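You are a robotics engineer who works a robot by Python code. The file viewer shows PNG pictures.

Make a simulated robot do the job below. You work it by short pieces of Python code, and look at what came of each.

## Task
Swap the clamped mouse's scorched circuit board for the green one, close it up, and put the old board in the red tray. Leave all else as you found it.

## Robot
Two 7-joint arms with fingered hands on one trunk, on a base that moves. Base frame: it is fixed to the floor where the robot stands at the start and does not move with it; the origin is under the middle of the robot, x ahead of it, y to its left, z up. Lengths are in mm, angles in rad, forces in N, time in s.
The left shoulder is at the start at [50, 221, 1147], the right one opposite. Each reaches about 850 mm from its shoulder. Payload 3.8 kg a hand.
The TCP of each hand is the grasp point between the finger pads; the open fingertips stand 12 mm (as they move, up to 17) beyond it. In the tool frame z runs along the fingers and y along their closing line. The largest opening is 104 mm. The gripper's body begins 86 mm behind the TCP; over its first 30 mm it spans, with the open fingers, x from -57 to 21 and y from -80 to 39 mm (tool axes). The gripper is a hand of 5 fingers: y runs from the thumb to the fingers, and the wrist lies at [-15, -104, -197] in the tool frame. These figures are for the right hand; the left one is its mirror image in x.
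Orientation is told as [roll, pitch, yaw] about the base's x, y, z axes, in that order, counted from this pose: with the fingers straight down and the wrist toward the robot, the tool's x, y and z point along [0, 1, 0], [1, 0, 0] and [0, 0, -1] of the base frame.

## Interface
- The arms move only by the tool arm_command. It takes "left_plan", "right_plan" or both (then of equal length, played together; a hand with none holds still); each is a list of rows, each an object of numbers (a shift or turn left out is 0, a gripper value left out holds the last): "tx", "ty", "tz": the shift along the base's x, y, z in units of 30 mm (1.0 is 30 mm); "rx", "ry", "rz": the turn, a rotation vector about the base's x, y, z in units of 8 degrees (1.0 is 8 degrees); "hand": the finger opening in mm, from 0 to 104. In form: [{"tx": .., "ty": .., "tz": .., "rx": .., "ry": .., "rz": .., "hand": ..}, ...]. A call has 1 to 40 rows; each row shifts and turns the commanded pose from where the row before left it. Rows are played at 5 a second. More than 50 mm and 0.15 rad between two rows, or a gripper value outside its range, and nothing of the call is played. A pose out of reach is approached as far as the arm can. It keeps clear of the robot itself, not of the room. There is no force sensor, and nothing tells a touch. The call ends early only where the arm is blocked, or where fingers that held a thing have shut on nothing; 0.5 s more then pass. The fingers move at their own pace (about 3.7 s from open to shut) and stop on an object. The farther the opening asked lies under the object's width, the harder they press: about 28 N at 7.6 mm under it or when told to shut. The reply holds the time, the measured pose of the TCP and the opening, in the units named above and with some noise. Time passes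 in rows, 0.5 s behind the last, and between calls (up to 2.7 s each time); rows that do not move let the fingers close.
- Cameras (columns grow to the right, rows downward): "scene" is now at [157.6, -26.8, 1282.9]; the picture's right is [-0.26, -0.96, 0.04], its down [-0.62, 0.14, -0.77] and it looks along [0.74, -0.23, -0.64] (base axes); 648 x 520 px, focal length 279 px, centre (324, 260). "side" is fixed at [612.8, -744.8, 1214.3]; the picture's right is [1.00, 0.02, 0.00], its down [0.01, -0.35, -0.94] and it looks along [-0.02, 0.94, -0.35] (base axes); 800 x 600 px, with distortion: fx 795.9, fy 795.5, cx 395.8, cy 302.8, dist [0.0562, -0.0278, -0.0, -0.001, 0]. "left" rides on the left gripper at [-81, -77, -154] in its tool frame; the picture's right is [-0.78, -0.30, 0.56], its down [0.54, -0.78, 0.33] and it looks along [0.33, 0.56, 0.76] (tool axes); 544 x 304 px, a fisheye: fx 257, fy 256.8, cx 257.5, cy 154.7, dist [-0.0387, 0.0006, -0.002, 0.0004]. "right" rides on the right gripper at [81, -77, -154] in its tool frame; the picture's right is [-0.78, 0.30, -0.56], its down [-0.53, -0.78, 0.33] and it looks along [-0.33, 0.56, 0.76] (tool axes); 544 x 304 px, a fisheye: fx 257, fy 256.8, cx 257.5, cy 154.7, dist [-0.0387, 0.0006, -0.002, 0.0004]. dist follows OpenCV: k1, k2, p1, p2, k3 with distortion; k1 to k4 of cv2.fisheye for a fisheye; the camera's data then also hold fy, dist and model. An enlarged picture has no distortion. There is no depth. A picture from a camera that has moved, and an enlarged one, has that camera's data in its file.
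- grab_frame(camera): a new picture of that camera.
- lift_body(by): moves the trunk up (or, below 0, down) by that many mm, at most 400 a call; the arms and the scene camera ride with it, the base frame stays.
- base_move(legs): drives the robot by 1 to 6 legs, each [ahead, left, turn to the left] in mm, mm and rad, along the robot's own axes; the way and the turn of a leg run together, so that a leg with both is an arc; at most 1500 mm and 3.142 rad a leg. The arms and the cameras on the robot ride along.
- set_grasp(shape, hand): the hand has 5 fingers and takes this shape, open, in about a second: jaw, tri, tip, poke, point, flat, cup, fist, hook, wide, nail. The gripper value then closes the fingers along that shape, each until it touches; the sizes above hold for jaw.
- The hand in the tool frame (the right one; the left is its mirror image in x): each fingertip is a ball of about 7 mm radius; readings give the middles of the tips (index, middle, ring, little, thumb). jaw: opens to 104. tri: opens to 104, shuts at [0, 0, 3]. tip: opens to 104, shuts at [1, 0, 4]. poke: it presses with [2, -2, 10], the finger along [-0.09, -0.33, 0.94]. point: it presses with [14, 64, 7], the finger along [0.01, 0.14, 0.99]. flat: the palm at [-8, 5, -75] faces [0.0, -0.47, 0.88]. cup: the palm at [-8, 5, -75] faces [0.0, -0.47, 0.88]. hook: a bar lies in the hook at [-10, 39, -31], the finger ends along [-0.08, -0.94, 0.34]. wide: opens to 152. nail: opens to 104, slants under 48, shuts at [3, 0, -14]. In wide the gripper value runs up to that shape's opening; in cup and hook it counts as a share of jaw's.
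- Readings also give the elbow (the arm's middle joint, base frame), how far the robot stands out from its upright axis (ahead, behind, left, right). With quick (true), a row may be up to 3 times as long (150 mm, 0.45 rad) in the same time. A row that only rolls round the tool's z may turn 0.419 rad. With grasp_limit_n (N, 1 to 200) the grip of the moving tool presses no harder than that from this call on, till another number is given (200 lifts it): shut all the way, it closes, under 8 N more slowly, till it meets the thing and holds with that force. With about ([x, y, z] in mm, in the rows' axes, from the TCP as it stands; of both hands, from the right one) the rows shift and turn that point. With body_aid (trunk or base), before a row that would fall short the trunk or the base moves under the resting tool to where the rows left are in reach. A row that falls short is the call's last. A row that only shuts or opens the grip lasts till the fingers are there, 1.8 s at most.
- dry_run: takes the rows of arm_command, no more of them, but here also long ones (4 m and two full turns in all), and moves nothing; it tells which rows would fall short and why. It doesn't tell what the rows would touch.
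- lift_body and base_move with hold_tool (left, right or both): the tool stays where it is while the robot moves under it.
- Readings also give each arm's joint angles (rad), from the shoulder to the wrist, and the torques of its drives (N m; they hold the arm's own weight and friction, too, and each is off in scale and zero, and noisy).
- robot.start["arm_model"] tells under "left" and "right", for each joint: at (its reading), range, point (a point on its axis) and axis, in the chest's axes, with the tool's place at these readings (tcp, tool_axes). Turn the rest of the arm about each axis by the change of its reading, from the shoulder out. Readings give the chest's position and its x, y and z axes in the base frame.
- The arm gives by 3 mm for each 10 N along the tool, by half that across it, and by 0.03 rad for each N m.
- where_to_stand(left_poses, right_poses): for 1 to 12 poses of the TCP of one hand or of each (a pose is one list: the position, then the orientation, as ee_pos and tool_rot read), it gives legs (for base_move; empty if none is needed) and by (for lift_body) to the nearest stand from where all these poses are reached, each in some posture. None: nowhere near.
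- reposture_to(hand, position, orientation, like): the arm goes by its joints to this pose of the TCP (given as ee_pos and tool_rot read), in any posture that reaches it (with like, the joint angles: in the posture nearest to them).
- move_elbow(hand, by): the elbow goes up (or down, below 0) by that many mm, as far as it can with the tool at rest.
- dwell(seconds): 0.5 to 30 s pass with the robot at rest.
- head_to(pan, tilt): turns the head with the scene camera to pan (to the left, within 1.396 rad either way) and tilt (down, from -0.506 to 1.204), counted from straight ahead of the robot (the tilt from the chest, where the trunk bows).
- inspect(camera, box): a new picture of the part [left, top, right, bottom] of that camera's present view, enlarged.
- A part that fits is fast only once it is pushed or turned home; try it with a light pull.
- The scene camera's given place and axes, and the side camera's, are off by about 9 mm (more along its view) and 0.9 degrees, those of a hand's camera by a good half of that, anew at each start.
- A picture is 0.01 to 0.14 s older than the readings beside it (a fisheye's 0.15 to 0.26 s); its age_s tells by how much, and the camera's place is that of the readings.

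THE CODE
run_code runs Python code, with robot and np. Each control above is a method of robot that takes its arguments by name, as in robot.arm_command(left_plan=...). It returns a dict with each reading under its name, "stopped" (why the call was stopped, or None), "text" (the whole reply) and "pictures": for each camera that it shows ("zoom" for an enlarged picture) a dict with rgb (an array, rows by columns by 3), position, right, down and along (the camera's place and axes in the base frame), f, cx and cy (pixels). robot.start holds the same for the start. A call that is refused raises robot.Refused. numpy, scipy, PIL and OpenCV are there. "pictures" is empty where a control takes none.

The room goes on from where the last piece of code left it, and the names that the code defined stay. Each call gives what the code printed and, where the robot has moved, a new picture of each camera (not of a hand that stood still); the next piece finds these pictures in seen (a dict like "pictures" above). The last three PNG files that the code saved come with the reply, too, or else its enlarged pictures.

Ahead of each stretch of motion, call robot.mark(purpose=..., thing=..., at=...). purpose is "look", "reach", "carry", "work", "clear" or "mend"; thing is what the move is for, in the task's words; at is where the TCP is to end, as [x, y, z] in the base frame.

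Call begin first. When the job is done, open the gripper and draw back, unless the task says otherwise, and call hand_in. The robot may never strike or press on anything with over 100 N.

Request:
begin()

```text
The code runs in /workdir/runs/start0.
time_s: 0.0
left_ee_pos: [509.4, 87.3, 1067.0]
left_tool_rot: [0.0, -0.001, 0.003]
left_width: 103.9
left_shape: jaw
left_fingertips: [[-6.6, 57.9, 2.3], [11.0, 58.6, 3.9], [27.7, 59.7, 0.1], [43.2, 57.1, -19.1], [0.2, -59.1, 0.9]]
left_joint angles: [1.23, 0.414, -0.674, 1.974, 0.654, -2.011, 0.857]
left_joint torques: [13.52, 0.72, 5.81, 2.7, -0.54, 0.5, -0.18]
left_elbow: [302.4, 320.7, 1039.3]
right_ee_pos: [412.2, -277.8, 1015.6]
right_tool_rot: [0.001, 0.0, 0.0]
right_width: 103.6
right_shape: jaw
right_fingertips: [[5.0, 57.6, 2.8], [-11.2, 58.7, 3.8], [-28.1, 59.8, -0.2], [-42.5, 57.0, -19.0], [-0.1, -59.5, 2.8]]
right_joint angles: [0.089, 1.482, 0.326, 2.424, 1.241, -1.382, 0.841]
right_joint torques: [6.92, 9.77, 7.78, -1.48, -0.72, 0.53, -0.13]
right_elbow: [75.1, -514.8, 1128.7]
trunk travel left (down, up): [-225.0, 231.0]
robot x, y, heading: [-1.2, -0.4, -0.001]
stands out: [586.0, 316.0, 392.0, 583.0]
chest position: [11.2, 0.6, 1153.2]
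chest axes: [[0.99, 0.0, -0.1407], [0.0, 1.0, 0.0001], [0.1407, -0.0001, 0.99]]
head pan, tilt: [-0.269, 0.559]
at 0 s; pictures: scene, right, left, side
```

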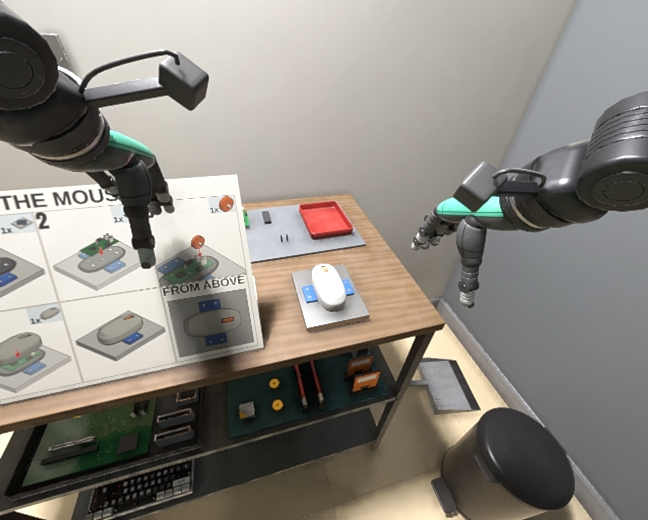

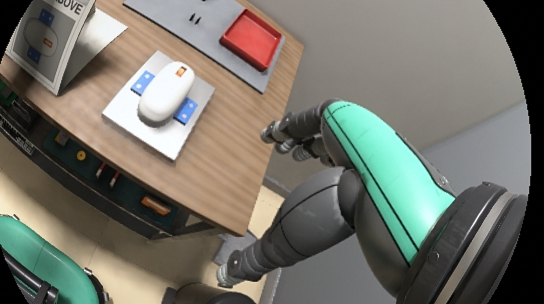

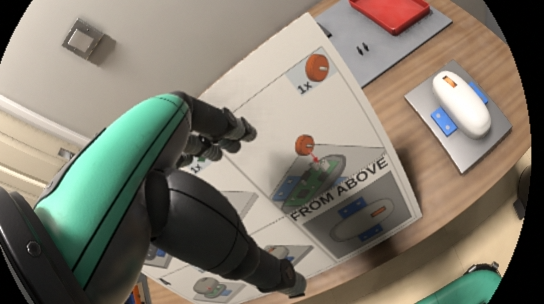

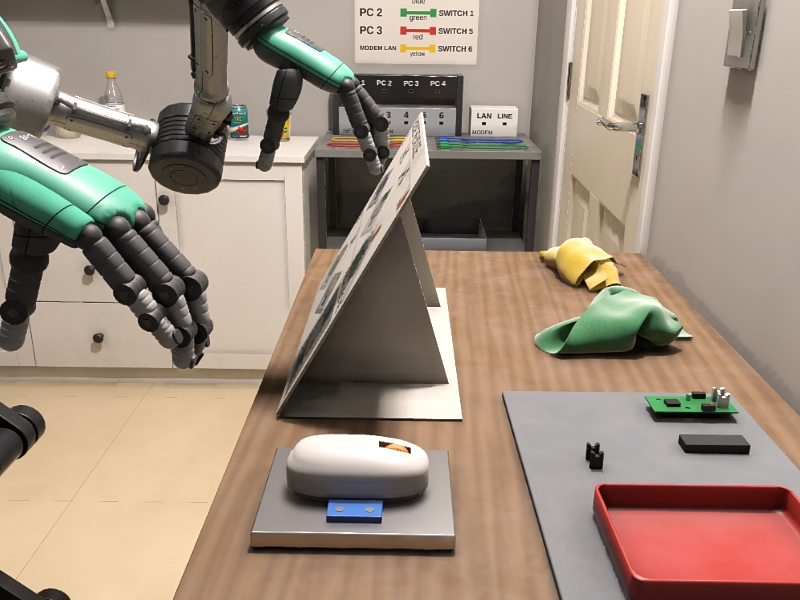

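```python
print(robot.start.keys())
print(robot.start['arm_model'])
r=robot.inspect(camera="scene", box=[0,170,280,410])
print(r['text'])
r=robot.inspect(camera="scene", box=[230,185,390,345])
r=robot.inspect(camera="side", box=[560,370,780,500])
```

```text
dict_keys(['stopped', 'text', 'time_s', 'left_ee_pos', 'left_tool_rot', 'left_width', 'left_shape', 'left_fingertips', 'left_joint angles', 'left_joint torques', 'left_elbow', 'right_ee_pos', 'right_tool_rot', 'right_width', 'right_shape', 'right_fingertips', 'right_joint angles', 'right_joint torques', 'right_elbow', 'trunk travel left (down, up)', 'robot x, y, heading', 'stands out', 'chest position', 'chest axes', 'head pan, tilt', 'pictures', 'arm_model'])
{'left': {'at': [1.23063, 0.41347, -0.67405, 1.97379, 0.65502, -2.0101, 0.85608], 'range': [[-1.15192, 2.96706], [-0.40143, 2.56563], [-2.56563, 2.56563], [0.03491, 2.51327], [-2.86234, 2.86234], [-2.00713, 2.00713], [-3.00197, 3.00197]], 'point': [[39.7, 152.2, 0.2], [39.7, 221.2, 0.2], [115.3, 256.4, -26.5], [306.5, 321.6, -69.7], [348.2, 254.2, 5.2], [374.7, 101.8, 165.9], [413.6, 101.8, 127.0]], 'axis': [[0.0, -1.0, 0.0001], [0.3335, 0.0001, 0.9428], [-0.8633, -0.4017, 0.3054], [0.0877, -0.7155, -0.6931], [-0.1186, 0.6833, -0.7204], [-0.533, -0.656, -0.5344], [-0.7078, -0.0005, 0.7064]], 'slides': [False, False, False, False, False, False, False], 'tcp': [505.8, 86.8, -14.8], 'tool_axes': [[-0.0009, 1.0, -0.0003], [0.9901, 0.0009, 0.1401], [0.1401, -0.0002, -0.9901]]}, 'right': {'at': [0.08849, 1.48213, 0.32707, 2.42409, 1.24006, -1.3823, 0.84125], 'range': [[-1.15192, 2.96706], [-0.40143, 2.56563], [-2.56563, 2.56563], [0.03491, 2.51327], [-2.86234, 2.86234], [-2.00713, 2.00713], [-3.00197, 3.00197]], 'point': [[39.7, -152.0, 0.2], [39.7, -221.0, 0.2], [40.4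, -308.3, -7.5], [69.1, -512.7, -13.6], [152.1, -455.9, 28.4], [285.0, -292.7, 102.3], [323.9, -292.8, 63.5]], 'axis': [[0.0, -1.0, 0.0001], [-0.9961, 0.0, -0.0887], [0.0078, -0.9961, -0.0881], [-0.4037, -0.0838, 0.9111], [0.5956, 0.7318, 0.3312], [0.5257, -0.6669, 0.528], [0.7082, -0.0008, -0.706]], 'slides': [False, False, False, False, False, False, False], 'tcp': [416.1, -277.9, -78.3], 'tool_axes': [[0.0008, 1.0, -0.0002], [0.9901, -0.0008, 0.1407], [0.1407, -0.0003, -0.9901]]}}
2.17 times; it has an f, cx and cy of its own
at 0 s; pictures: 002_zoom.png, 003_zoom.png, 004_zoom.png
```

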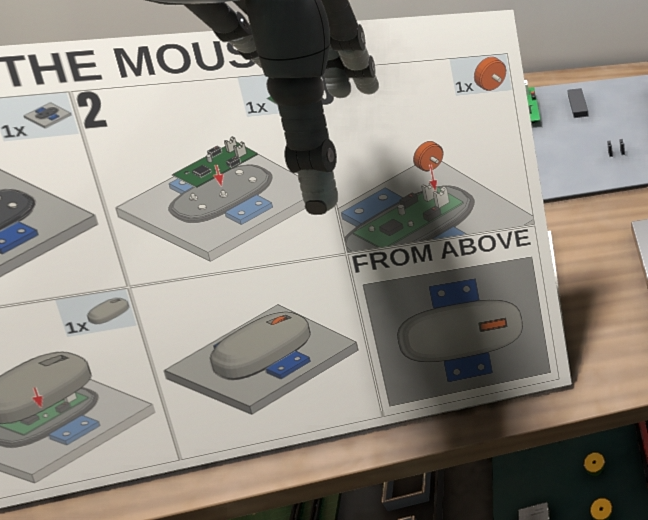

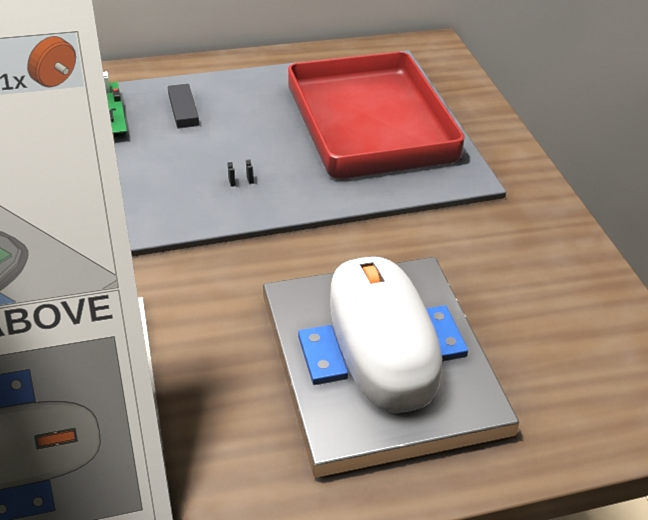

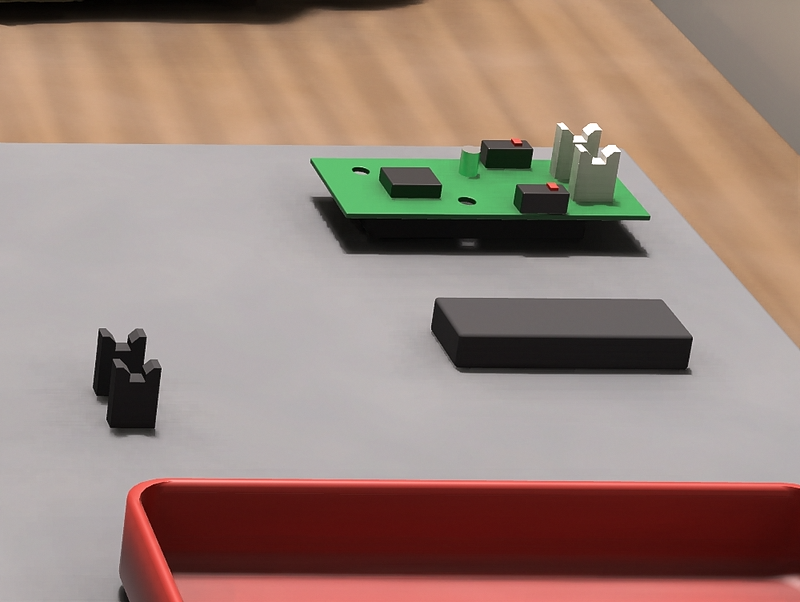

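```python
r=robot.inspect(camera="scene", box=[40,205,150,300])
r=robot.inspect(camera="scene", box=[145,190,255,295])
r=robot.inspect(camera="scene", box=[0,295,110,400])
```

```text
at 0 s; pictures: 005_zoom.png, 006_zoom.png, 007_zoom.png
```

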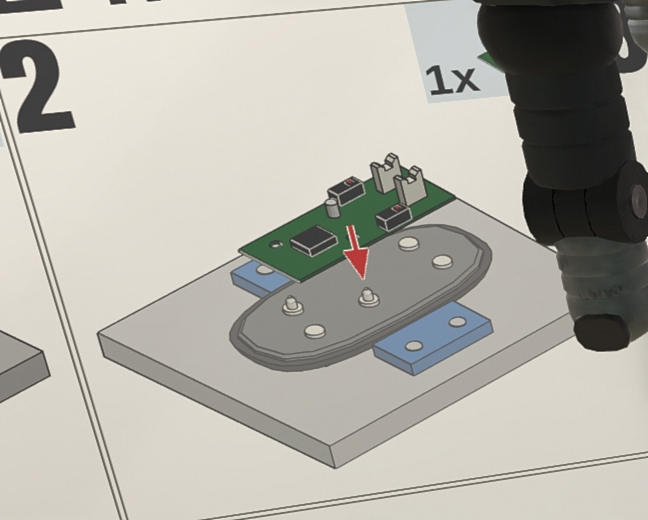

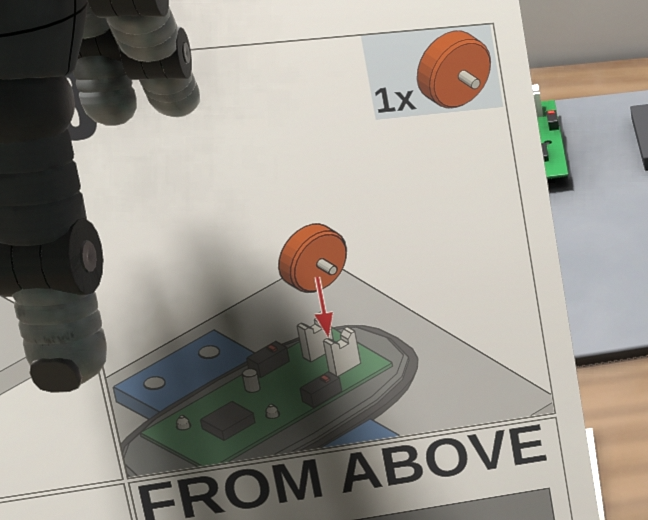

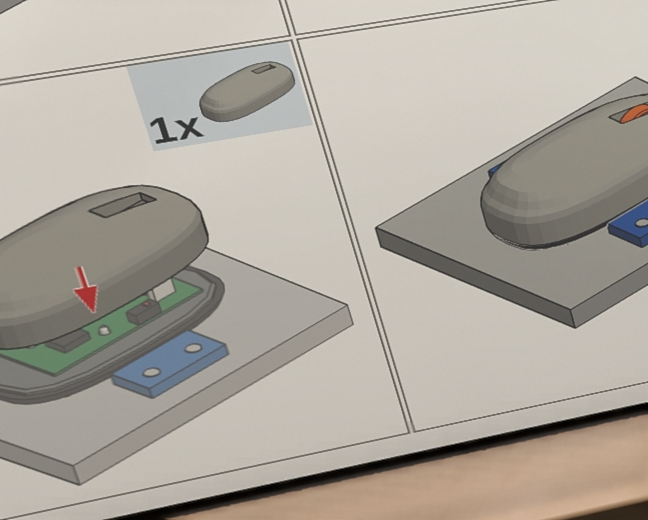

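```python
r=robot.inspect(camera="side", box=[240,405,470,570])
r=robot.inspect(camera="scene", box=[280,250,385,340])
r=robot.inspect(camera="left", box=[255,110,375,230])
```

```text
at 0 s; pictures: 008_zoom.png, 009_zoom.png, 010_zoom.png
```

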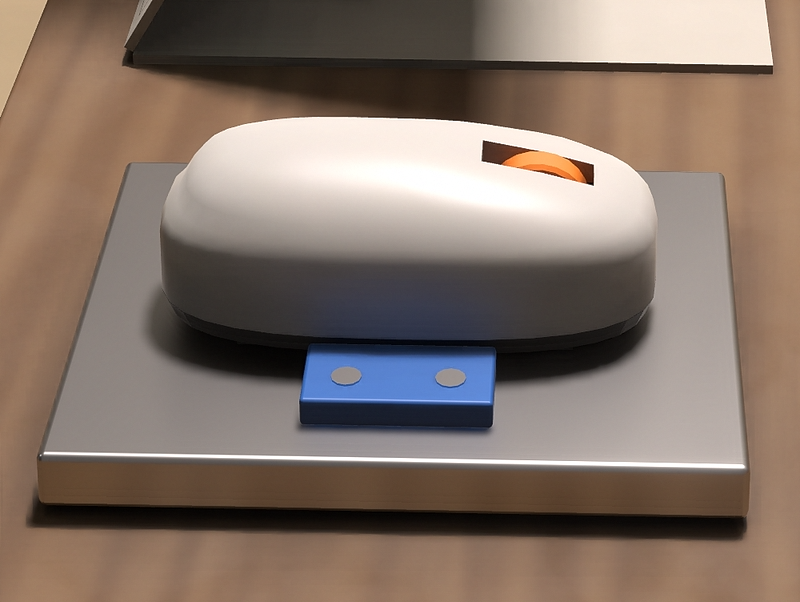

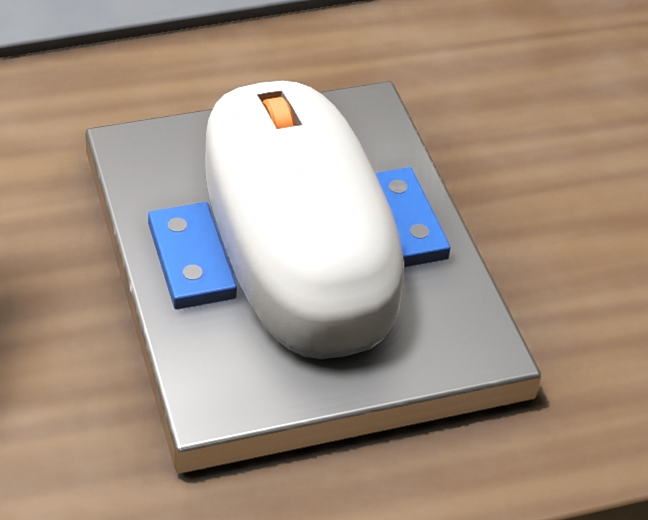

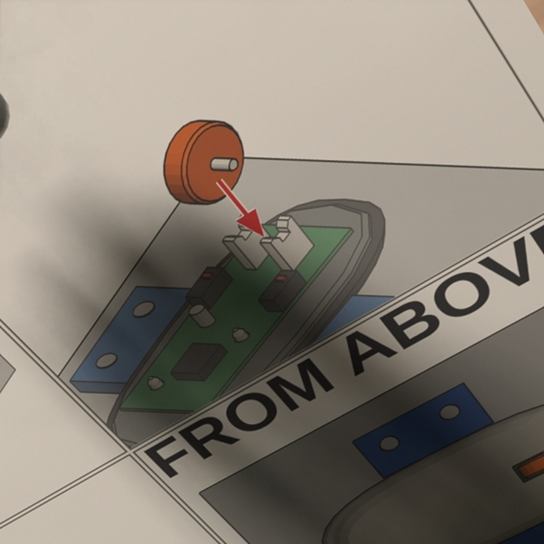

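```python
import cv2, pickle, os
from PIL import Image, ImageDraw
from scipy.spatial.transform import Rotation as Rot
for k,p in robot.start['pictures'].items():
    print(k,{a:(b if a!='rgb' else b.shape) for a,b in p.items()})
print({a:(b if a!='rgb' else b.shape) for a,b in r['pictures']['zoom'].items()})
print(os.listdir('.'))
print(r.keys())
```

```text
scene {'position': array([ 157.6,  -26.8, 1282.9]), 'right': array([-0.2631, -0.964 ,  0.0373]), 'down': array([-0.6247,  0.1408, -0.768 ]), 'along': array([ 0.7352, -0.2254, -0.6393]), 'f': 278.7, 'cx': 324.0, 'cy': 260.0, 'age_s': 0.019, 'rgb': (520, 648, 3)}
right {'position': array([ 334.6, -198. , 1168.5]), 'right': array([ 0.2942, -0.7761,  0.5578]), 'down': array([-0.7776, -0.5337, -0.3323]), 'along': array([ 0.5556, -0.336 , -0.7605]), 'f': 257.0, 'cx': 257.5, 'cy': 154.7, 'fy': 256.8, 'dist': array([-0.0387,  0.0006, -0.002 ,  0.0004]), 'model': 'fisheye', 'age_s': 0.21, 'rgb': (304, 544, 3)}
left {'position': array([ 433.5,    5.4, 1220.8]), 'right': array([-0.2963, -0.7768, -0.5557]), 'down': array([-0.7781,  0.5337, -0.3312]), 'along': array([ 0.5539,  0.3343, -0.7625]), 'f': 257.0, 'cx': 257.5, 'cy': 154.7, 'fy': 256.8, 'dist': array([-0.0387,  0.0006, -0.002 ,  0.0004]), 'model': 'fisheye', 'age_s': 0.192, 'rgb': (304, 544, 3)}
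side {'position': array([ 612.8, -744.8, 1214.3]), 'right': array([0.9997, 0.0235, 0.    ]), 'down': array([ 0.0081, -0.346 , -0.9382]), 'along': array([-0.022 ,  0.938 , -0.3461]), 'f': 795.9, 'cx': 395.8, 'cy': 302.8, 'fy': 795.5, 'dist': array([ 0.0562, -0.0278, -0.    , -0.001 ,  0.    ]), 'model': 'radial', 'age_s': 0.121, 'rgb': (600, 800, 3)}
{'position': array([ 433.5,    5.4, 1220.8]), 'right': array([-0.2963, -0.7768, -0.5557]), 'down': array([-0.7781,  0.5337, -0.3312]), 'along': array([ 0.5539,  0.3343, -0.7625]), 'f': 1035.2, 'cx': 10.3, 'cy': 199.9, 'age_s': 0.192, 'rgb': (544, 544, 3)}
['now.json', '.link', '.new', '.mark', '.shown', 'printed.txt', 'pics']
dict_keys(['stopped', 'text', '4.03 times; it has an f, cx and cy of its own', 'pictures'])
at 0 s; pictures: none, as the robot has not moved
```

```python
PICS={}
def camR(p):
    R=np.array([p['right'],p['down'],p['along']],float).T
    U,S,Vt=np.linalg.svd(R); return U@Vt
def norm_pt(p,u,v):
    K=np.array([[p['f'],0,p['cx']],[0,p.get('fy',p['f']),p['cy']],[0,0,1.]])
    pt=np.array([[[u,v]]],float)
    if p.get('model')=='fisheye': x=cv2.fisheye.undistortPoints(pt,K,np.array(p['dist'],float))[0,0]
    elif p.get('model')=='radial': x=cv2.undistortPoints(pt,K,np.array(p['dist'],float))[0,0]
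    else: x=np.array([(u-p['cx'])/p['f'],(v-p['cy'])/p.get('fy',p['f'])])
    return x
def ray(p,u,v):
    x=norm_pt(p,u,v); d=camR(p)@np.array([x[0],x[1],1.]); return np.array(p['position'],float),d/np.linalg.norm(d)
def proj(p,P):
    P=np.atleast_2d(np.array(P,float)); c=(P-p['position'])@camR(p)
    K=np.array([[p['f'],0,p['cx']],[0,p.get('fy',p['f']),p['cy']],[0,0,1.]])
    if p.get('model')=='fisheye': o=cv2.fisheye.projectPoints(c[:,None,:],np.zeros(3),np.zeros(3),K,np.array(p['dist'],float))[0][:,0]
    elif p.get('model')=='radial': o=cv2.projectPoints(c,np.zeros(3),np.zeros(3),K,np.array(p['dist'],float))[0][:,0]
    else: o=(c@K.T)[:,:2]/c[:,2:]
    return o
def tri(obs):
    A=np.zeros((3,3));b=np.zeros(3);rs=[]
    for p,u,v in obs:
        o,d=ray(p,u,v); M=np.eye(3)-np.outer(d,d);A+=M;b+=M@o;rs.append((o,M))
    X=np.linalg.solve(A,b)
    return X.round(1),[round(float(np.linalg.norm(M@(X-o))),1) for o,M in rs]
def onz(p,u,v,z):
    o,d=ray(p,u,v); return (o+d*(z-o[2])/d[2]).round(1)
def zoom(name,cam,box):
    r=robot.inspect(camera=cam,box=[int(round(b)) for b in box]); p=r['pictures']['zoom']; p['cam']=cam; PICS[name]=p; return p
def save(name,img): Image.fromarray(img).save(name+'.png')
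zoom('side_pl','side',[240,405,470,570]);zoom('scene_pl','scene',[280,250,385,340])
zoom('side_mat','side',[560,370,780,500]);zoom('scene_mat','scene',[230,185,390,345])
a=zoom('right_pl','right',[95,40,225,170]);b=zoom('left_pl','left',[395,50,520,180]); c=zoom('right_mat','right',[170,0,290,100])
for k,p in PICS.items(): print(k,p['f'],p['cx'],p['cy'],p['rgb'].shape,p['along'])
for n,(a,b) in {'+x+y':((723,174),(87,129)),'+x-y':((748,466),(392,82)),'-x-y':((39,455),(540,376)),'-x+y':((129,163),(177,449))}.items():
    print(n,tri([(PICS['side_pl'],*a),(PICS['scene_pl'],*b)]))
```

```text
side_pl 2776.6 541.3 -340.5 (602, 800, 3) [-0.022   0.938  -0.3461]
scene_pl 1610.2 274.9 57.8 (520, 648, 3) [ 0.7352 -0.2254 -0.6393]
side_mat 2936.6 -603.2 -184.2 (602, 800, 3) [-0.022   0.938  -0.3461]
scene_mat 905.7 369.5 243.8 (520, 648, 3) [ 0.7352 -0.2254 -0.6393]
right_pl 774.1 642.5 471.5 (544, 544, 3) [ 0.5556 -0.336  -0.7605]
left_pl 234.2 41.5 502.2 (544, 544, 3) [ 0.5539  0.3343 -0.7625]
right_mat 958.7 401.8 731.6 (544, 544, 3) [ 0.5556 -0.336  -0.7605]
+x+y (array([647. , -98.2, 831.7]), [1.6, 1.6])
+x-y (array([ 646.4, -229.7,  834.6]), [0.0, 0.0])
-x-y (array([ 486.5, -230.1,  833. ]), [2.9, 2.9])
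-x+y (array([486.4, -98.7, 830.7]), [1.4, 1.4])
at 0 s; pictures: 015_zoom.png, 016_zoom.png, 017_zoom.png
```

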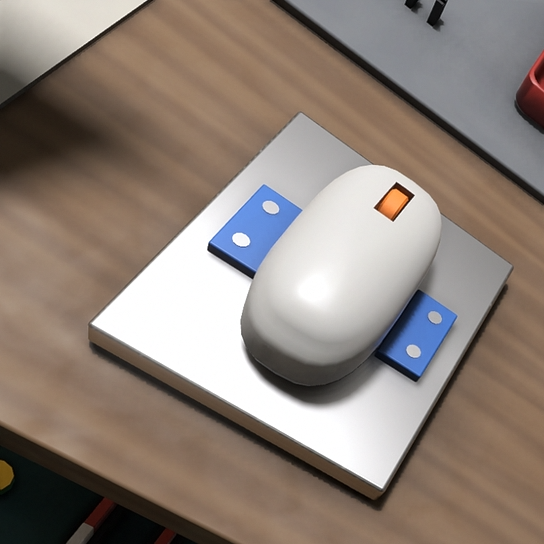

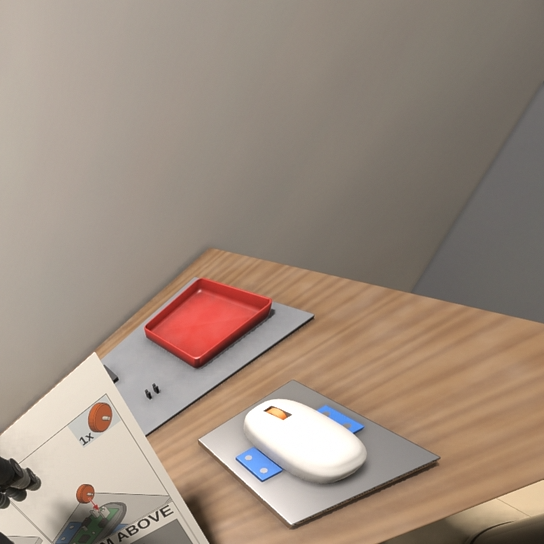

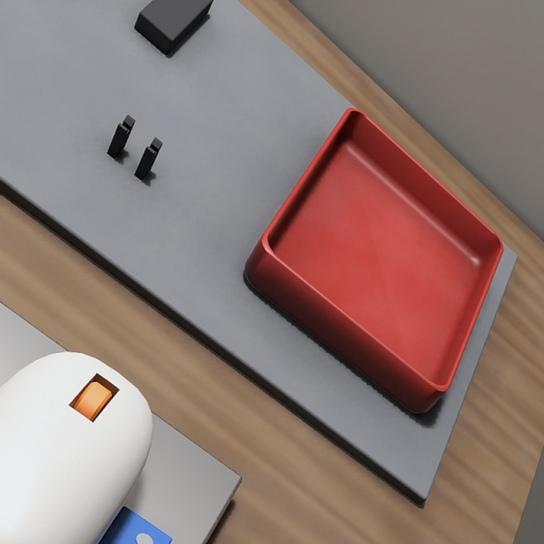

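```python
zoom('side_rest','side',[530,405,663,505]);zoom('side_gb','side',[625,355,758,455]);zoom('scene_rest','scene',[236,190,344,277])
```

```text
at 0 s; pictures: 018_zoom.png, 019_zoom.png, 020_zoom.png
```

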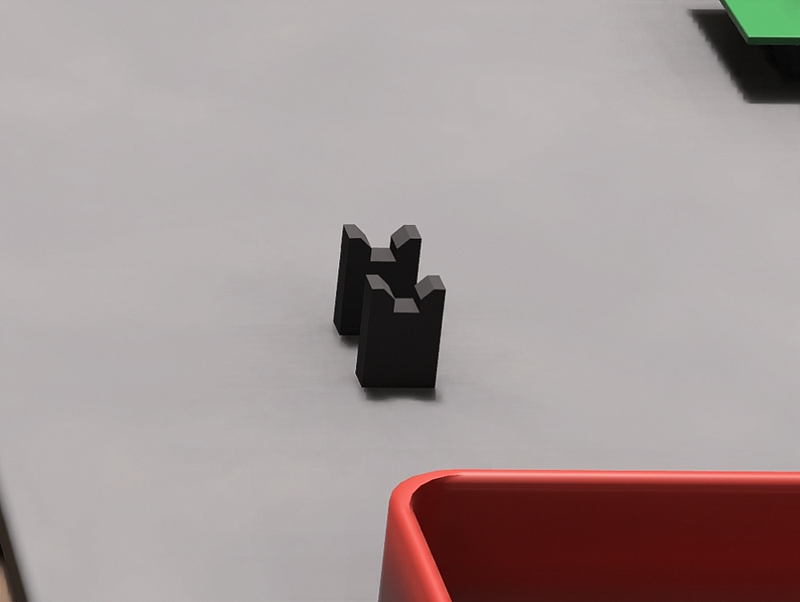

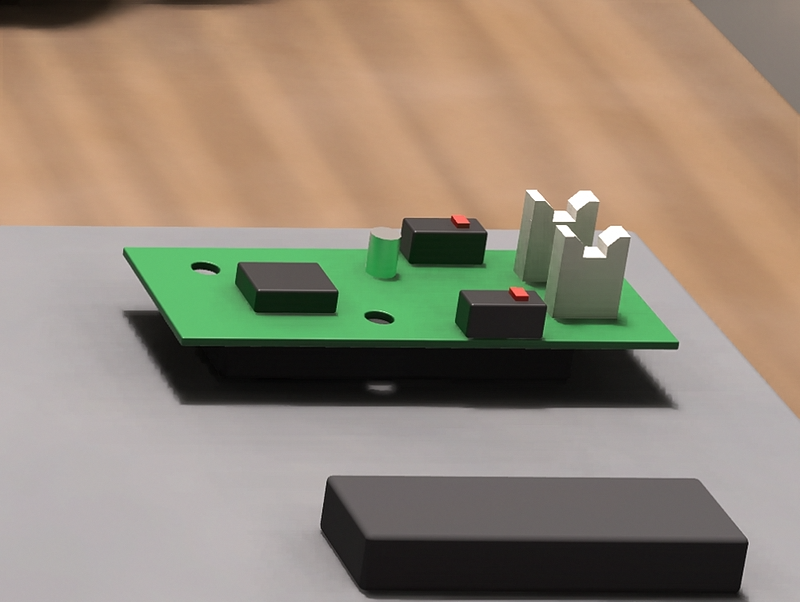

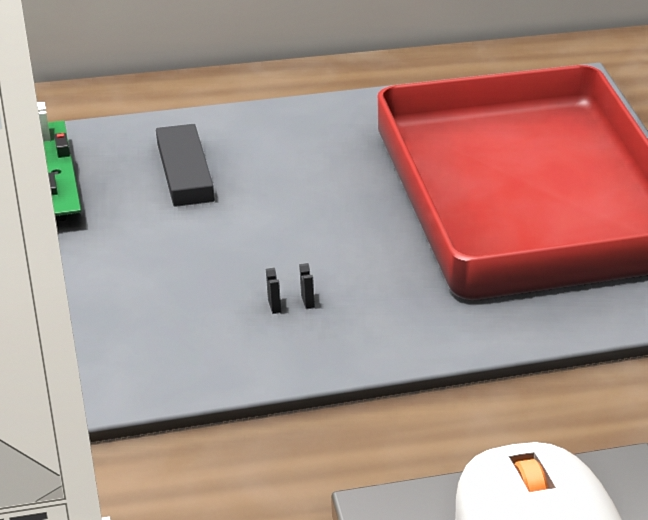

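```python
from scipy.optimize import least_squares
OBS={}
def ob(pic,**kw):
    for k,(u,v) in kw.items():
        OBS.setdefault(k,[]); OBS[k]=[o for o in OBS[k] if o[0]!=pic]+[(pic,u,v)]
ob('side_pl',pl_pp=(723,174),pl_pm=(748,466),pl_mm=(39,455),pl_mp=(129,163),scr_mm=(346,376),scr_pm=(450.5,378),slot_mp=(483,141),slot_pp=(594,164),slot_mm=(482,161),slot_pm=(594,185.5))
ob('scene_pl',pl_pp=(87,129),pl_pm=(392,82),pl_mm=(540,376),pl_mp=(177,449),scr_mm=(419.5,231),scr_pm=(398,186.5),scr_mp=(192.5,272),scr_pp=(177,224.5),slot_pp=(258,94),slot_pm=(282,91),slot_mp=(276,128.5),slot_mm=(301.5,125))
ob('right_pl',pl_pp=(301,112),pl_pm=(513,267),pl_mm=(383,490),pl_mp=(89,325),scr_mm=(413,351),scr_pm=(435,317),scr_mp=(240.5,240),scr_pp=(270.5,207),slot_pp=(396,182),slot_pm=(415,197),slot_mp=(374,208),slot_mm=(393,222.5))
ob('left_pl',pl_pp=(198,440),pl_pm=(292,380),pl_mm=(440,458),pl_mp=(292,525),scr_pp=(248,457.5),scr_mp=(263.5,470.5))
ob('right_mat',pl_pm=(241,478),mat_mm=(425,499),slot_pp=(97,373.5),slot_pm=(119,391),slot_mp=(69,405),slot_mm=(92,422),blk_mm=(171,41),blk_mp=(139,14))
ob('scene_mat',mat_mm=(506,194),blk_mm=(198,117),blk_mp=(175,120))
ob('scene_rest',blk_mm=(213,186),blk_mp=(171,191),blk_pp=(156,128),blk_pm=(195,124),rest_mm_top=(303,272),rest_mp_top=(270,276))
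ob('side_gb',blk_mm=(366,540),blk_mp=(328,476),blk_pp=(698,479),blk_pm=(747,543))
ob('scene_rest',gb_mm=(80,209),gb_pm=(65,121))
ob('side_gb',gb_mm=(183,340),gb_pm=(679,343))
CAL={c:np.zeros(6) for c in ['scene','side','right','left']}
SIG={'scene':(9/1.7,np.radians(.9)/1.7),'side':(9/1.7,np.radians(.9)/1.7),'right':(5/1.7,np.radians(.5)/1.7),'left':(5/1.7,np.radians(.5)/1.7)}
def cp(p,cal=None):
    if isinstance(p,str): p=PICS[p]
    c=(CAL if cal is None else cal)[p['cam']]; R=camR(p); q=dict(p)
    q['position']=np.array(p['position'])+R@c[:3]; R2=R@Rot.from_rotvec(c[3:]).as_matrix()
    q['right'],q['down'],q['along']=R2.T; return q
KNOWN=[]  # (pic,u,v,XYZ,sigma_mm)
PT={}
def bundle(extra=None,verbose=True):
    names=[k for k,o in OBS.items() if len(set(tuple(np.round(PICS[x[0]]['position']/15)) for x in o))>=2]
    X0=[tri([(cp(n),u,v) for n,u,v in OBS[k]])[0] for k in names]
    cams=list(CAL)
    rows=[]
    for i,k in enumerate(names):
        for n,u,v in OBS[k]:
            p=PICS[n]; x=norm_pt(p,u,v); d=np.array([x[0],x[1],1]); d/=np.linalg.norm(d)
            dist=np.linalg.norm(X0[i]-p['position'])
            rows.append((i,cams.index(p['cam']),np.array(p['position'],float),camR(p),d,np.hypot(1.5/p['f']*dist,0.4),k,n))
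    for n,u,v,X,s in KNOWN:
        p=PICS[n]; x=norm_pt(p,u,v); d=np.array([x[0],x[1],1]); d/=np.linalg.norm(d)
        rows.append((len(X0),cams.index(p['cam']),np.array(p['position'],float),camR(p),d,s,'known',n)); X0.append(np.array(X,float))
    X0=np.array(X0); N=len(names)
    I=np.array([r[0] for r in rows]);C=np.array([r[1] for r in rows]);O=np.array([r[2] for r in rows]);RR=np.array([r[3] for r in rows]);D=np.array([r[4] for r in rows]);S=np.array([r[5] for r in rows])
    pri=np.concatenate([[SIG[c][0]]*3+[SIG[c][1]]*3 for c in cams])
    def res(x,raw=False):
        cal=x[:24].reshape(4,6)*pri.reshape(4,6); X=np.vstack([x[24:].reshape(-1,3),X0[N:]])
        c=np.einsum('nji,nj->ni',RR,X[I]-O)-cal[C,:3]
        d=Rot.from_rotvec(cal[C,3:]).apply(D)
        e=np.cross(c,d)
        if raw: return np.linalg.norm(e,axis=1)
        out=[(e/S[:,None]).ravel(),x[:24]]
        if extra: out.append(extra({k:X[i] for i,k in enumerate(names)}))
        return np.concatenate(out)
    s=least_squares(res,np.concatenate([np.concatenate([CAL[c] for c in cams])/pri,X0[:N].ravel()]),loss='soft_l1',f_scale=2)
    for j,c in enumerate(cams): CAL[c]=(s.x[:24]*pri)[6*j:6*j+6]
    e=res(s.x,True)
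    for i,k in enumerate(names):
        PT[k]=s.x[24+3*i:27+3*i]
        if verbose: print(k,PT[k].round(1),[(r[7],round(float(x),1)) for r,x in zip(rows,e) if r[6]==k and x>0.7])
    if verbose: print('known',[(r[7],round(float(x),1)) for r,x in zip(rows,e) if r[6]=='known'])
    for c in cams: print(c,CAL[c][:3].round(1),np.degrees(CAL[c][3:]).round(2))
def flat(P):
    z=[P[k][2] for k in ['pl_pp','pl_pm','pl_mm','pl_mp']]
    return np.concatenate([(np.array(z)-np.mean(z))/0.3])
bundle(flat)
```

```text
pl_pp [ 636.8 -103.9  843.5] []
pl_pm [ 638.6 -230.   843.6] [('left_pl', 0.7)]
pl_mm [ 482.7 -232.   843.6] [('left_pl', 2.2)]
pl_mp [ 480.6 -105.6  843.6] [('left_pl', 1.5)]
scr_mm [ 548.7 -210.5  851.4] []
scr_pm [ 572.4 -210.2  851.4] []
slot_mp [ 577.4 -162.7  885.3] []
slot_pp [ 603.5 -162.5  879.4] []
slot_mm [ 577.5 -172.1  885.2] []
slot_pm [ 603.6 -172.1  879.1] []
scr_mp [ 546.8 -125.6  851.9] [('left_pl', 0.8)]
scr_pp [ 570.9 -125.2  851.6] [('left_pl', 1.1)]
mat_mm [ 713.2 -316.7  834.5] []
blk_mm [856.3 -85.3 844.7] [('scene_mat', 0.8)]
blk_mp [856.2 -65.7 844.7] [('right_mat', 0.7)]
blk_pp [914.3 -64.4 845. ] []
blk_pm [914.8 -83.7 844.7] []
gb_mm [844.6 -23.8 846.8] []
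gb_pm [926.7 -21.4 846.7] []
known []
scene [ 1.8 -3.4 19.7] [-0.21  0.3  -0.69]
side [-4.3 -2.1 -1.1] [ 0.48 -0.41 -0.49]
right [ 3.1  3.  -2.8] [0.03 0.17 0.2 ]
left [-2.6  2.   5. ] [-0.13 -0.38  0.08]
at 0 s; pictures: none, as the robot has not moved
```

```python
def toolR(rpy):
    R0=np.array([[0,1,0],[1,0,0],[0,0,-1.]]).T
    return Rot.from_euler('xyz',rpy).as_matrix()@R0
def rpy_of(R):
    R0=np.array([[0,1,0],[1,0,0],[0,0,-1.]]).T
    return Rot.from_matrix(R@R0.T).as_euler('xyz')
ST=dict(robot.start)
def tips(h='right',s=None):
    s=s or ST
    return np.array(s[h+'_ee_pos'])+np.array(s[h+'_fingertips'])@toolR(s[h+'_tool_rot']).T
def overlay(name,pts,rad=None,out=None,col=(255,0,0),lines=None):
    p=cp(name); im=Image.fromarray(p['rgb']); d=ImageDraw.Draw(im)
    pts=np.atleast_2d(pts)
    for P,(u,v) in zip(pts,proj(p,pts)):
        r=2 if rad is None else rad*p['f']/((P-p['position'])@p['along'])
        if r>0: d.ellipse([u-r,v-r,u+r,v+r],outline=col); d.point([u,v],fill=col)
    for L in (lines or []):
        d.line([tuple(x) for x in proj(p,L)],fill=(255,255,0))
    im.save((out or name)+'.png')
zoom('side_rh0','side',[0,230,230,400]);zoom('side_lh0','side',[240,70,420,205]);zoom('scene_rh0','scene',[385,205,515,315])
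overlay('side_rh0',tips(),7);overlay('side_lh0',tips('left'),7);overlay('scene_rh0',tips(),7)
```

```text
at 0 s; pictures: side_rh0.png, side_lh0.png, scene_rh0.png
```

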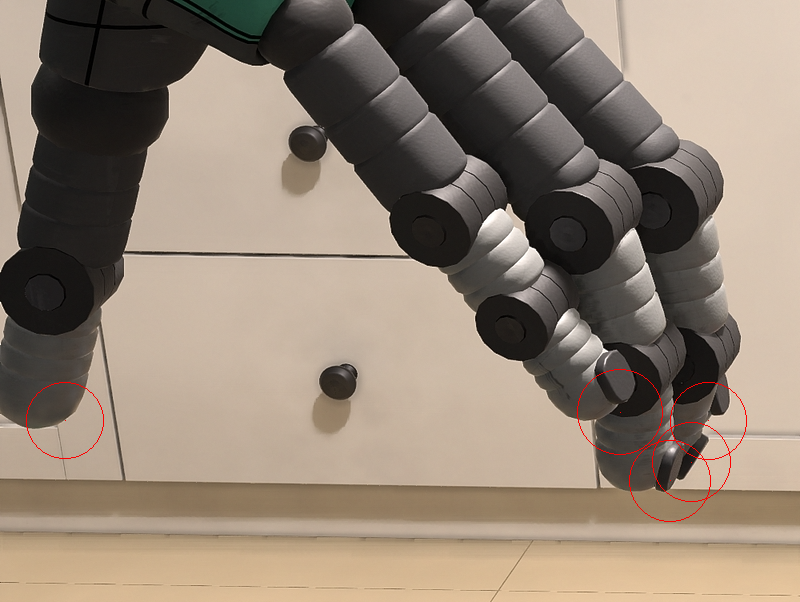

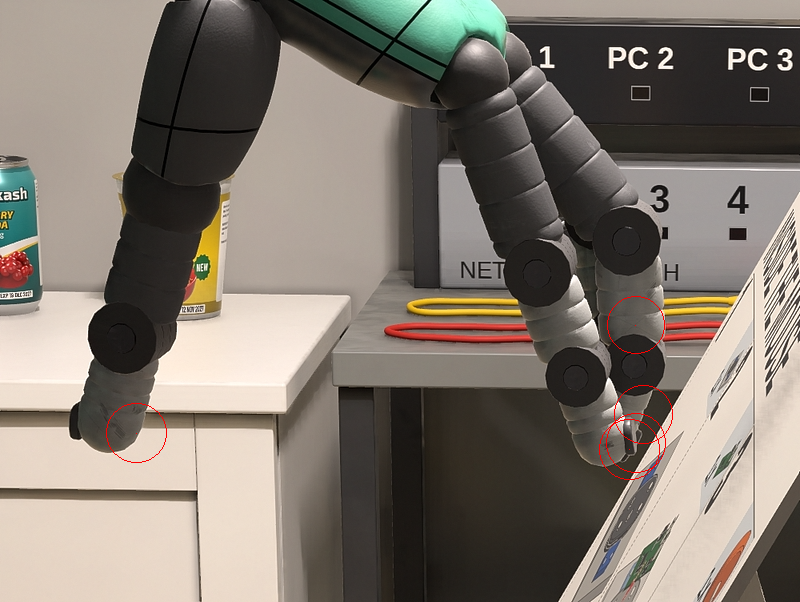

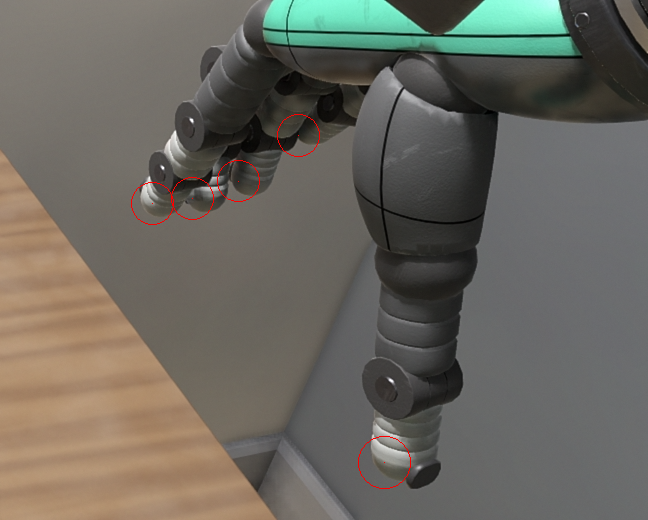

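```python
T=tips();TL=tips('left')
KNOWN[:]=[('side_rh0',41,388,T[4],1.2),('side_rh0',584,383,T[3],1.2),('side_rh0',632,453,T[2],1.2),('side_lh0',109,423,TL[4],1.2),('side_lh0',603,437,TL[0],1.2),
('scene_rh0',400,454,T[4],1.2),('scene_rh0',161,197,T[0],1.2),('scene_rh0',206,191,T[1],1.2),('scene_rh0',250,174,T[2],1.2)]
bundle(flat)
zoom('right_h0','right',[170,105,360,300]);zoom('left_h0','left',[160,105,350,300])
overlay('right_h0',T,7);overlay('left_h0',TL,7);overlay('side_rh0',T,7)
```

```text
pl_pp [ 644.2 -100.7  836. ] []
pl_pm [ 645.8 -228.7  836.1] [('left_pl', 0.7)]
pl_mm [ 487.7 -230.7  836. ] [('left_pl', 2.4)]
pl_mp [ 485.8 -102.5  836.1] [('left_pl', 2.1)]
scr_mm [ 554.7 -208.8  843.9] []
scr_pm [ 578.7 -208.6  843.9] []
slot_mp [ 583.8 -160.4  878.4] []
slot_pp [ 610.3 -160.3  872.4] []
slot_mm [ 583.9 -170.   878.3] []
slot_pm [ 610.4 -170.   872.1] []
scr_mp [ 552.4 -122.7  844.9] [('left_pl', 0.9)]
scr_pp [ 576.9 -122.4  844.6] [('left_pl', 1.2)]
mat_mm [ 723.9 -317.6  824.5] [('scene_mat', 0.9)]
blk_mm [866.7 -82.  837.7] [('scene_mat', 0.8)]
blk_mp [866.6 -62.1 837.7] [('right_mat', 0.7)]
blk_pp [925.6 -60.9 838.1] []
blk_pm [926.  -80.3 837.7] []
gb_mm [854.9 -19.7 839.9] []
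gb_pm [938.1 -17.3 839.9] []
known [('side_rh0', 0.9), ('side_rh0', 0.9), ('side_rh0', 1.4), ('side_lh0', 1.0), ('side_lh0', 0.4), ('scene_rh0', 0.6), ('scene_rh0', 1.1), ('scene_rh0', 0.6), ('scene_rh0', 0.4)]
scene [-0.5 -1.8 20.8] [-0.18  0.13 -0.5 ]
side [ 1.4  3.5 -5.8] [ 0.59 -0.33 -0.54]
right [ 1.5  1.2 -0.1] [0.05 0.12 0.26]
left [-4.4  1.9  9. ] [-0.14 -0.68  0.07]
at 0 s; pictures: right_h0.png, left_h0.png, side_rh0.png
```

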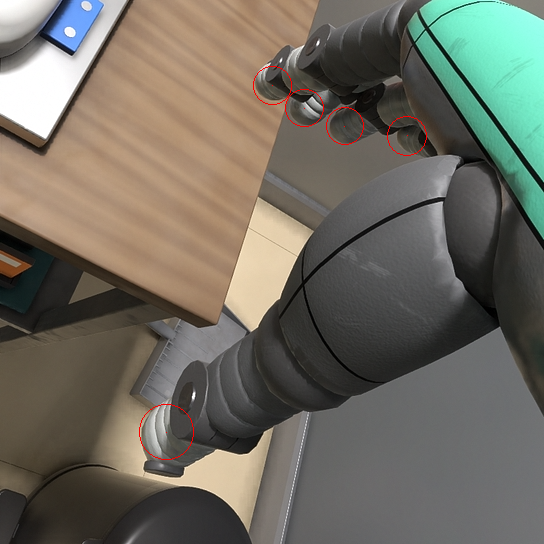

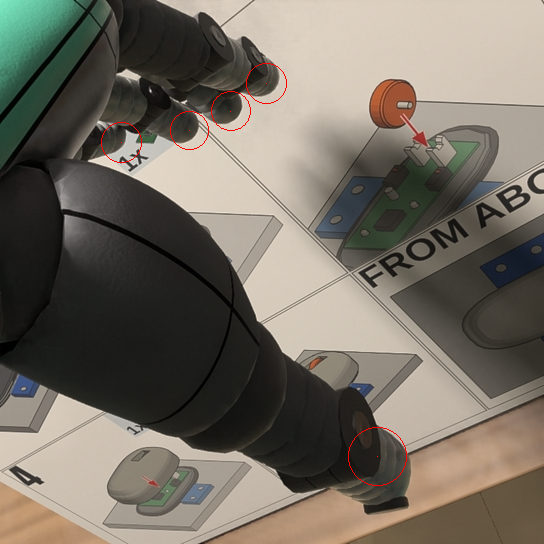

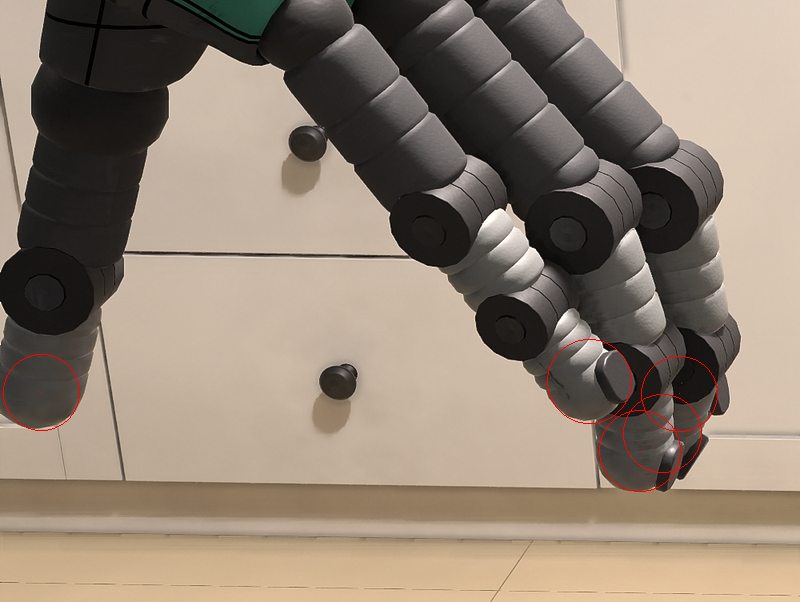

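```python
for c in ['scene','side','right','left']:
    p=dict(robot.start['pictures'][c]);p['cam']=c;PICS[c+'0']=p
print('table z', tri([(cp('side_pl'),38,503),(cp('scene_pl'),537,398),(cp('right_pl'),377,500)]))
print('table corner', onz(cp('scene0'),444,323,823), onz(cp('right_h0'),217,324,823), onz(cp('scene_mat'),452,29,823))
print('sheet top right', tri([(cp('scene0'),237,174),(cp('side0'),428,165),(cp('left_pl'),94,352)]))
print('sheet bottom right', tri([(cp('scene0'),263,348),(cp('side0'),277,415)]))
print('sheet foot', onz(cp('side0'),461,418,824))
print('rest', tri([(cp('side_rest'),363,387),(cp('scene_rest'),313,307),(cp('right_mat'),141,180)]),tri([(cp('side_rest'),340,335),(cp('scene_rest'),280,312),(cp('right_mat'),114,159)]))
print('tray', tri([(cp('scene_mat'),290,65),(cp('right_mat'),350,108)]),tri([(cp('scene_mat'),408,52),(cp('right_mat'),503,241)]),tri([(cp('scene_mat'),463,137),(cp('right_mat'),447,395)]),tri([(cp('scene_mat'),333,158),(cp('right_mat'),262,243)]))
h=np.pi/2
poses=[[566,-166,859,0,0,h],[566,-291,838,0,0,h],[597,-165,862,0,0,0],[775,-105,840,0,0,0],[830,-230,835,0,0,h],[896,0,840,0,0,h],[896,0,890,0,0,h],[566,-166,930,0,0,h]]
print(robot.where_to_stand(right_poses=poses)['text'])
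for p in poses: print(p, robot.where_to_stand(right_poses=[p])['text'])
```

```text
table z (array([ 487.4, -231.6,  823.9]), [0.2, 0.4, 0.5])
table corner [ 443.8 -376.3  823. ] [ 443.6 -381.9  823. ] [1017.3 -371.8  823. ]
sheet top right (array([ 622.1,  -18. , 1086.8]), [2.6, 1.2, 3.5])
sheet bottom right (array([469.9, -17.9, 824.8]), [0.8, 0.8])
sheet foot [660.8 -13.6 824. ]
rest (array([ 773. , -114.5,  828.7]), [0.3, 0.3, 0.1]) (array([772.3, -99.7, 828.6]), [0.2, 0.3, 0.1])
tray (array([ 909.5, -172.4,  856.4]), [1.0, 1.0]) (array([ 908.5, -285.9,  860.8]), [0.2, 0.2]) (array([ 784.7, -299.7,  841.8]), [1.0, 1.0]) (array([ 760.8, -177.9,  854.6]), [0.8, 0.8])
legs: None
by: None
[566, -166, 859, 0, 0, 1.5707963267948966] legs: []
by: -100.0
[566, -291, 838, 0, 0, 1.5707963267948966] legs: [[75.0, 0.0, 0.0]]
by: 0.0
[597, -165, 862, 0, 0, 0] legs: []
by: 0.0
[775, -105, 840, 0, 0, 0] legs: [[75.0, 0.0, 0.0]]
by: -200.0
[830, -230, 835, 0, 0, 1.5707963267948966] legs: [[75.0, -75.0, 0.0], [0.0, 0.0, 0.524]]
by: -200.0
[896, 0, 840, 0, 0, 1.5707963267948966] legs: [[75.0, -75.0, 0.0], [0.0, 0.0, 1.047]]
by: -200.0
[896, 0, 890, 0, 0, 1.5707963267948966] legs: None
by: None
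[566, -166, 930, 0, 0, 1.5707963267948966] legs: [[75.0, 0.0, 0.0]]
by: 0.0
at 0 s; pictures: scene, side
```

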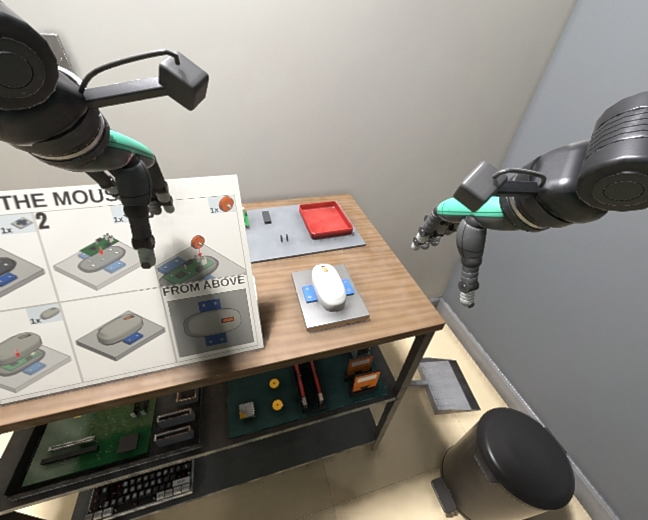

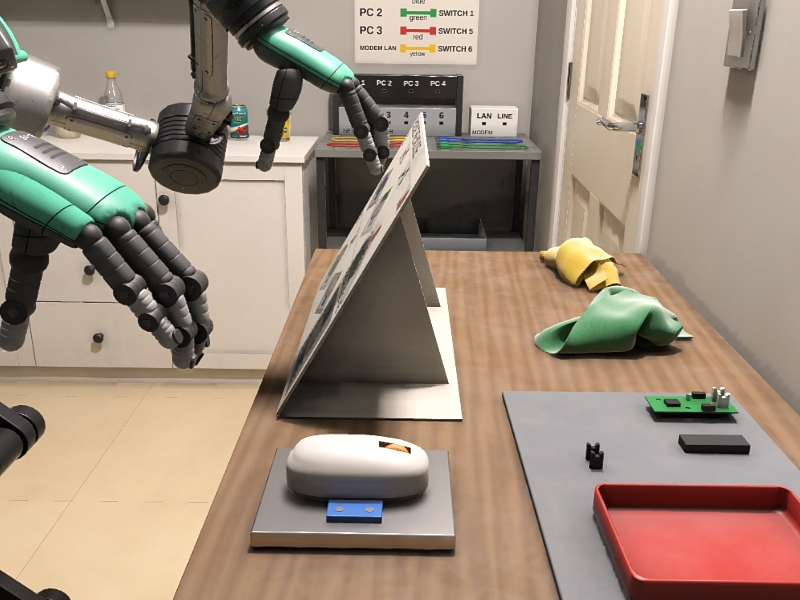

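```python
AM=robot.start['arm_model']
def fk(q,h='right',pts=False):
    m=AM[h]; R=np.eye(3); t=np.zeros(3); P=[]
    for i in range(7):
        a=np.array(m['axis'][i]);a=a/np.linalg.norm(a); p=np.array(m['point'][i]); P.append(R@p+t)
        th=q[i]-m['at'][i]; K=np.array([[0,-a[2],a[1]],[a[2],0,-a[0]],[-a[1],a[0],0]])
        Ri=np.eye(3)+np.sin(th)*K+(1-np.cos(th))*K@K
        t=t+R@(p-Ri@p); R=R@Ri
    X=R@np.array(m['tcp'])+t; Rt=R@np.array(m['tool_axes']).T
    return (X,Rt,np.array(P)) if pts else (X,Rt)
def ik(X,Rt,cpos,cR,q0=None,h='right'):
    m=AM[h]; lo,hi=np.array(m['range']).T; q0=np.array(m['at'] if q0 is None else q0); q0=np.clip(q0,lo+.02,hi-.02)
    Xc=cR.T@(np.array(X)-cpos); Rc=cR.T@Rt; mid=(lo+hi)/2
    def f(q):
        x,r=fk(q,h); return np.concatenate([(x-Xc),200*Rot.from_matrix(r@Rc.T).as_rotvec(),1.0*((q-mid)/(hi-mid))**4])
    s=least_squares(f,q0,bounds=(lo,hi),max_nfev=60)
    x,r,P=fk(s.x,h,True)
    return s.x,np.linalg.norm(s.fun[:6]),np.minimum(s.x-lo,hi-s.x),(cR@P.T).T+cpos
cpos=np.array(ST['chest position']);cR=np.array(ST['chest axes']).T
for p in poses:
    q,e,mg,P=ik(p[:3],toolR(p[3:]),cpos,cR); print(p[:3],round(e,1),q.round(2),mg.min().round(2),mg.argmin(),P[3].round())
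s=cp('scene0')
for n,uv in {'wall corner':(437,305),'wall near':(648,512),'bin pedal':(440,500),'bin foot':(455,470),'leg':(375,447),'dustpan':(435,413)}.items(): print(n,onz(s,*uv,0))
print('bin top',onz(s,525,458,300),onz(s,525,458,250))
for z in (100,200,300): print('base',z,onz(cp('right0'),100,295,z),onz(cp('right0'),50,235,z),onz(cp('right0'),10,216,z),onz(cp('left0'),490,265,z),onz(cp('left0'),415,300,z))
zoom('right_base','right',[0,170,270,304]);
```

```text
[566, -166, 859] 0.0 [ 1.28  0.7  -1.14  1.23  1.81 -1.32 -1.19] 0.69 5 [ 274. -389. 1059.]
[566, -291, 838] 0.0 [ 1.24  0.81 -1.07  1.02  1.87 -1.45 -1.48] 0.56 5 [ 253. -414. 1060.]
[597, -165, 862] 0.0 [ 1.15  0.76 -1.11  1.71  0.7  -1.24  0.89] 0.76 5 [ 252. -403. 1037.]
[775, -105, 840] 11.3 [ 1.47 -0.07 -1.03  0.19  0.78 -0.78  0.34] 0.16 3 [ 335. -174. 1094.]
[830, -230, 835] 128.0 [ 1.5   0.22 -1.12  0.19  1.76 -1.05 -1.76] 0.16 3 [ 337. -258. 1098.]
[896, 0, 840] 178.8 [ 1.49 -0.07 -1.18  0.19  1.77 -0.74 -1.55] 0.16 3 [ 335. -173. 1095.]
[896, 0, 890] 173.1 [ 1.59 -0.06 -1.56  0.19  2.17 -0.77 -1.53] 0.16 3 [ 338. -174. 1113.]
[566, -166, 930] 0.0 [ 1.41  0.73 -1.15  1.28  1.87 -1.41 -1.1 ] 0.6 5 [ 279. -396. 1090.]
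wall corner [ 1069.  -1046.9     0. ]
wall near [   37.3 -1249.9     0. ]
bin pedal [ 256.1 -540.9    0. ]
bin foot [ 319.  -647.3    0. ]
leg [ 465.4 -379.6    0. ]
dustpan [ 519.7 -686.7    0. ]
bin top [ 257.  -728.9  300. ] [ 261.3 -764.9  250. ]
base 100 [ 139.1 -258.2  100. ] [245.5  24.8 100. ] [195.4 227.2 100. ] [ 155.3 -263.4  100. ] [211.3  92.7 100. ]
base 200 [ 157.3 -252.7  200. ] [253.7   3.8 200. ] [208.4 187.3 200. ] [ 180.6 -238.6  200. ] [231.6  85.5 200. ]
base 300 [ 175.5 -247.3  300. ] [262.  -17.2 300. ] [221.4 147.3 300. ] [ 206.  -213.9  300. ] [252.   78.4 300. ]
at 0 s; pictures: 036_zoom.png
```

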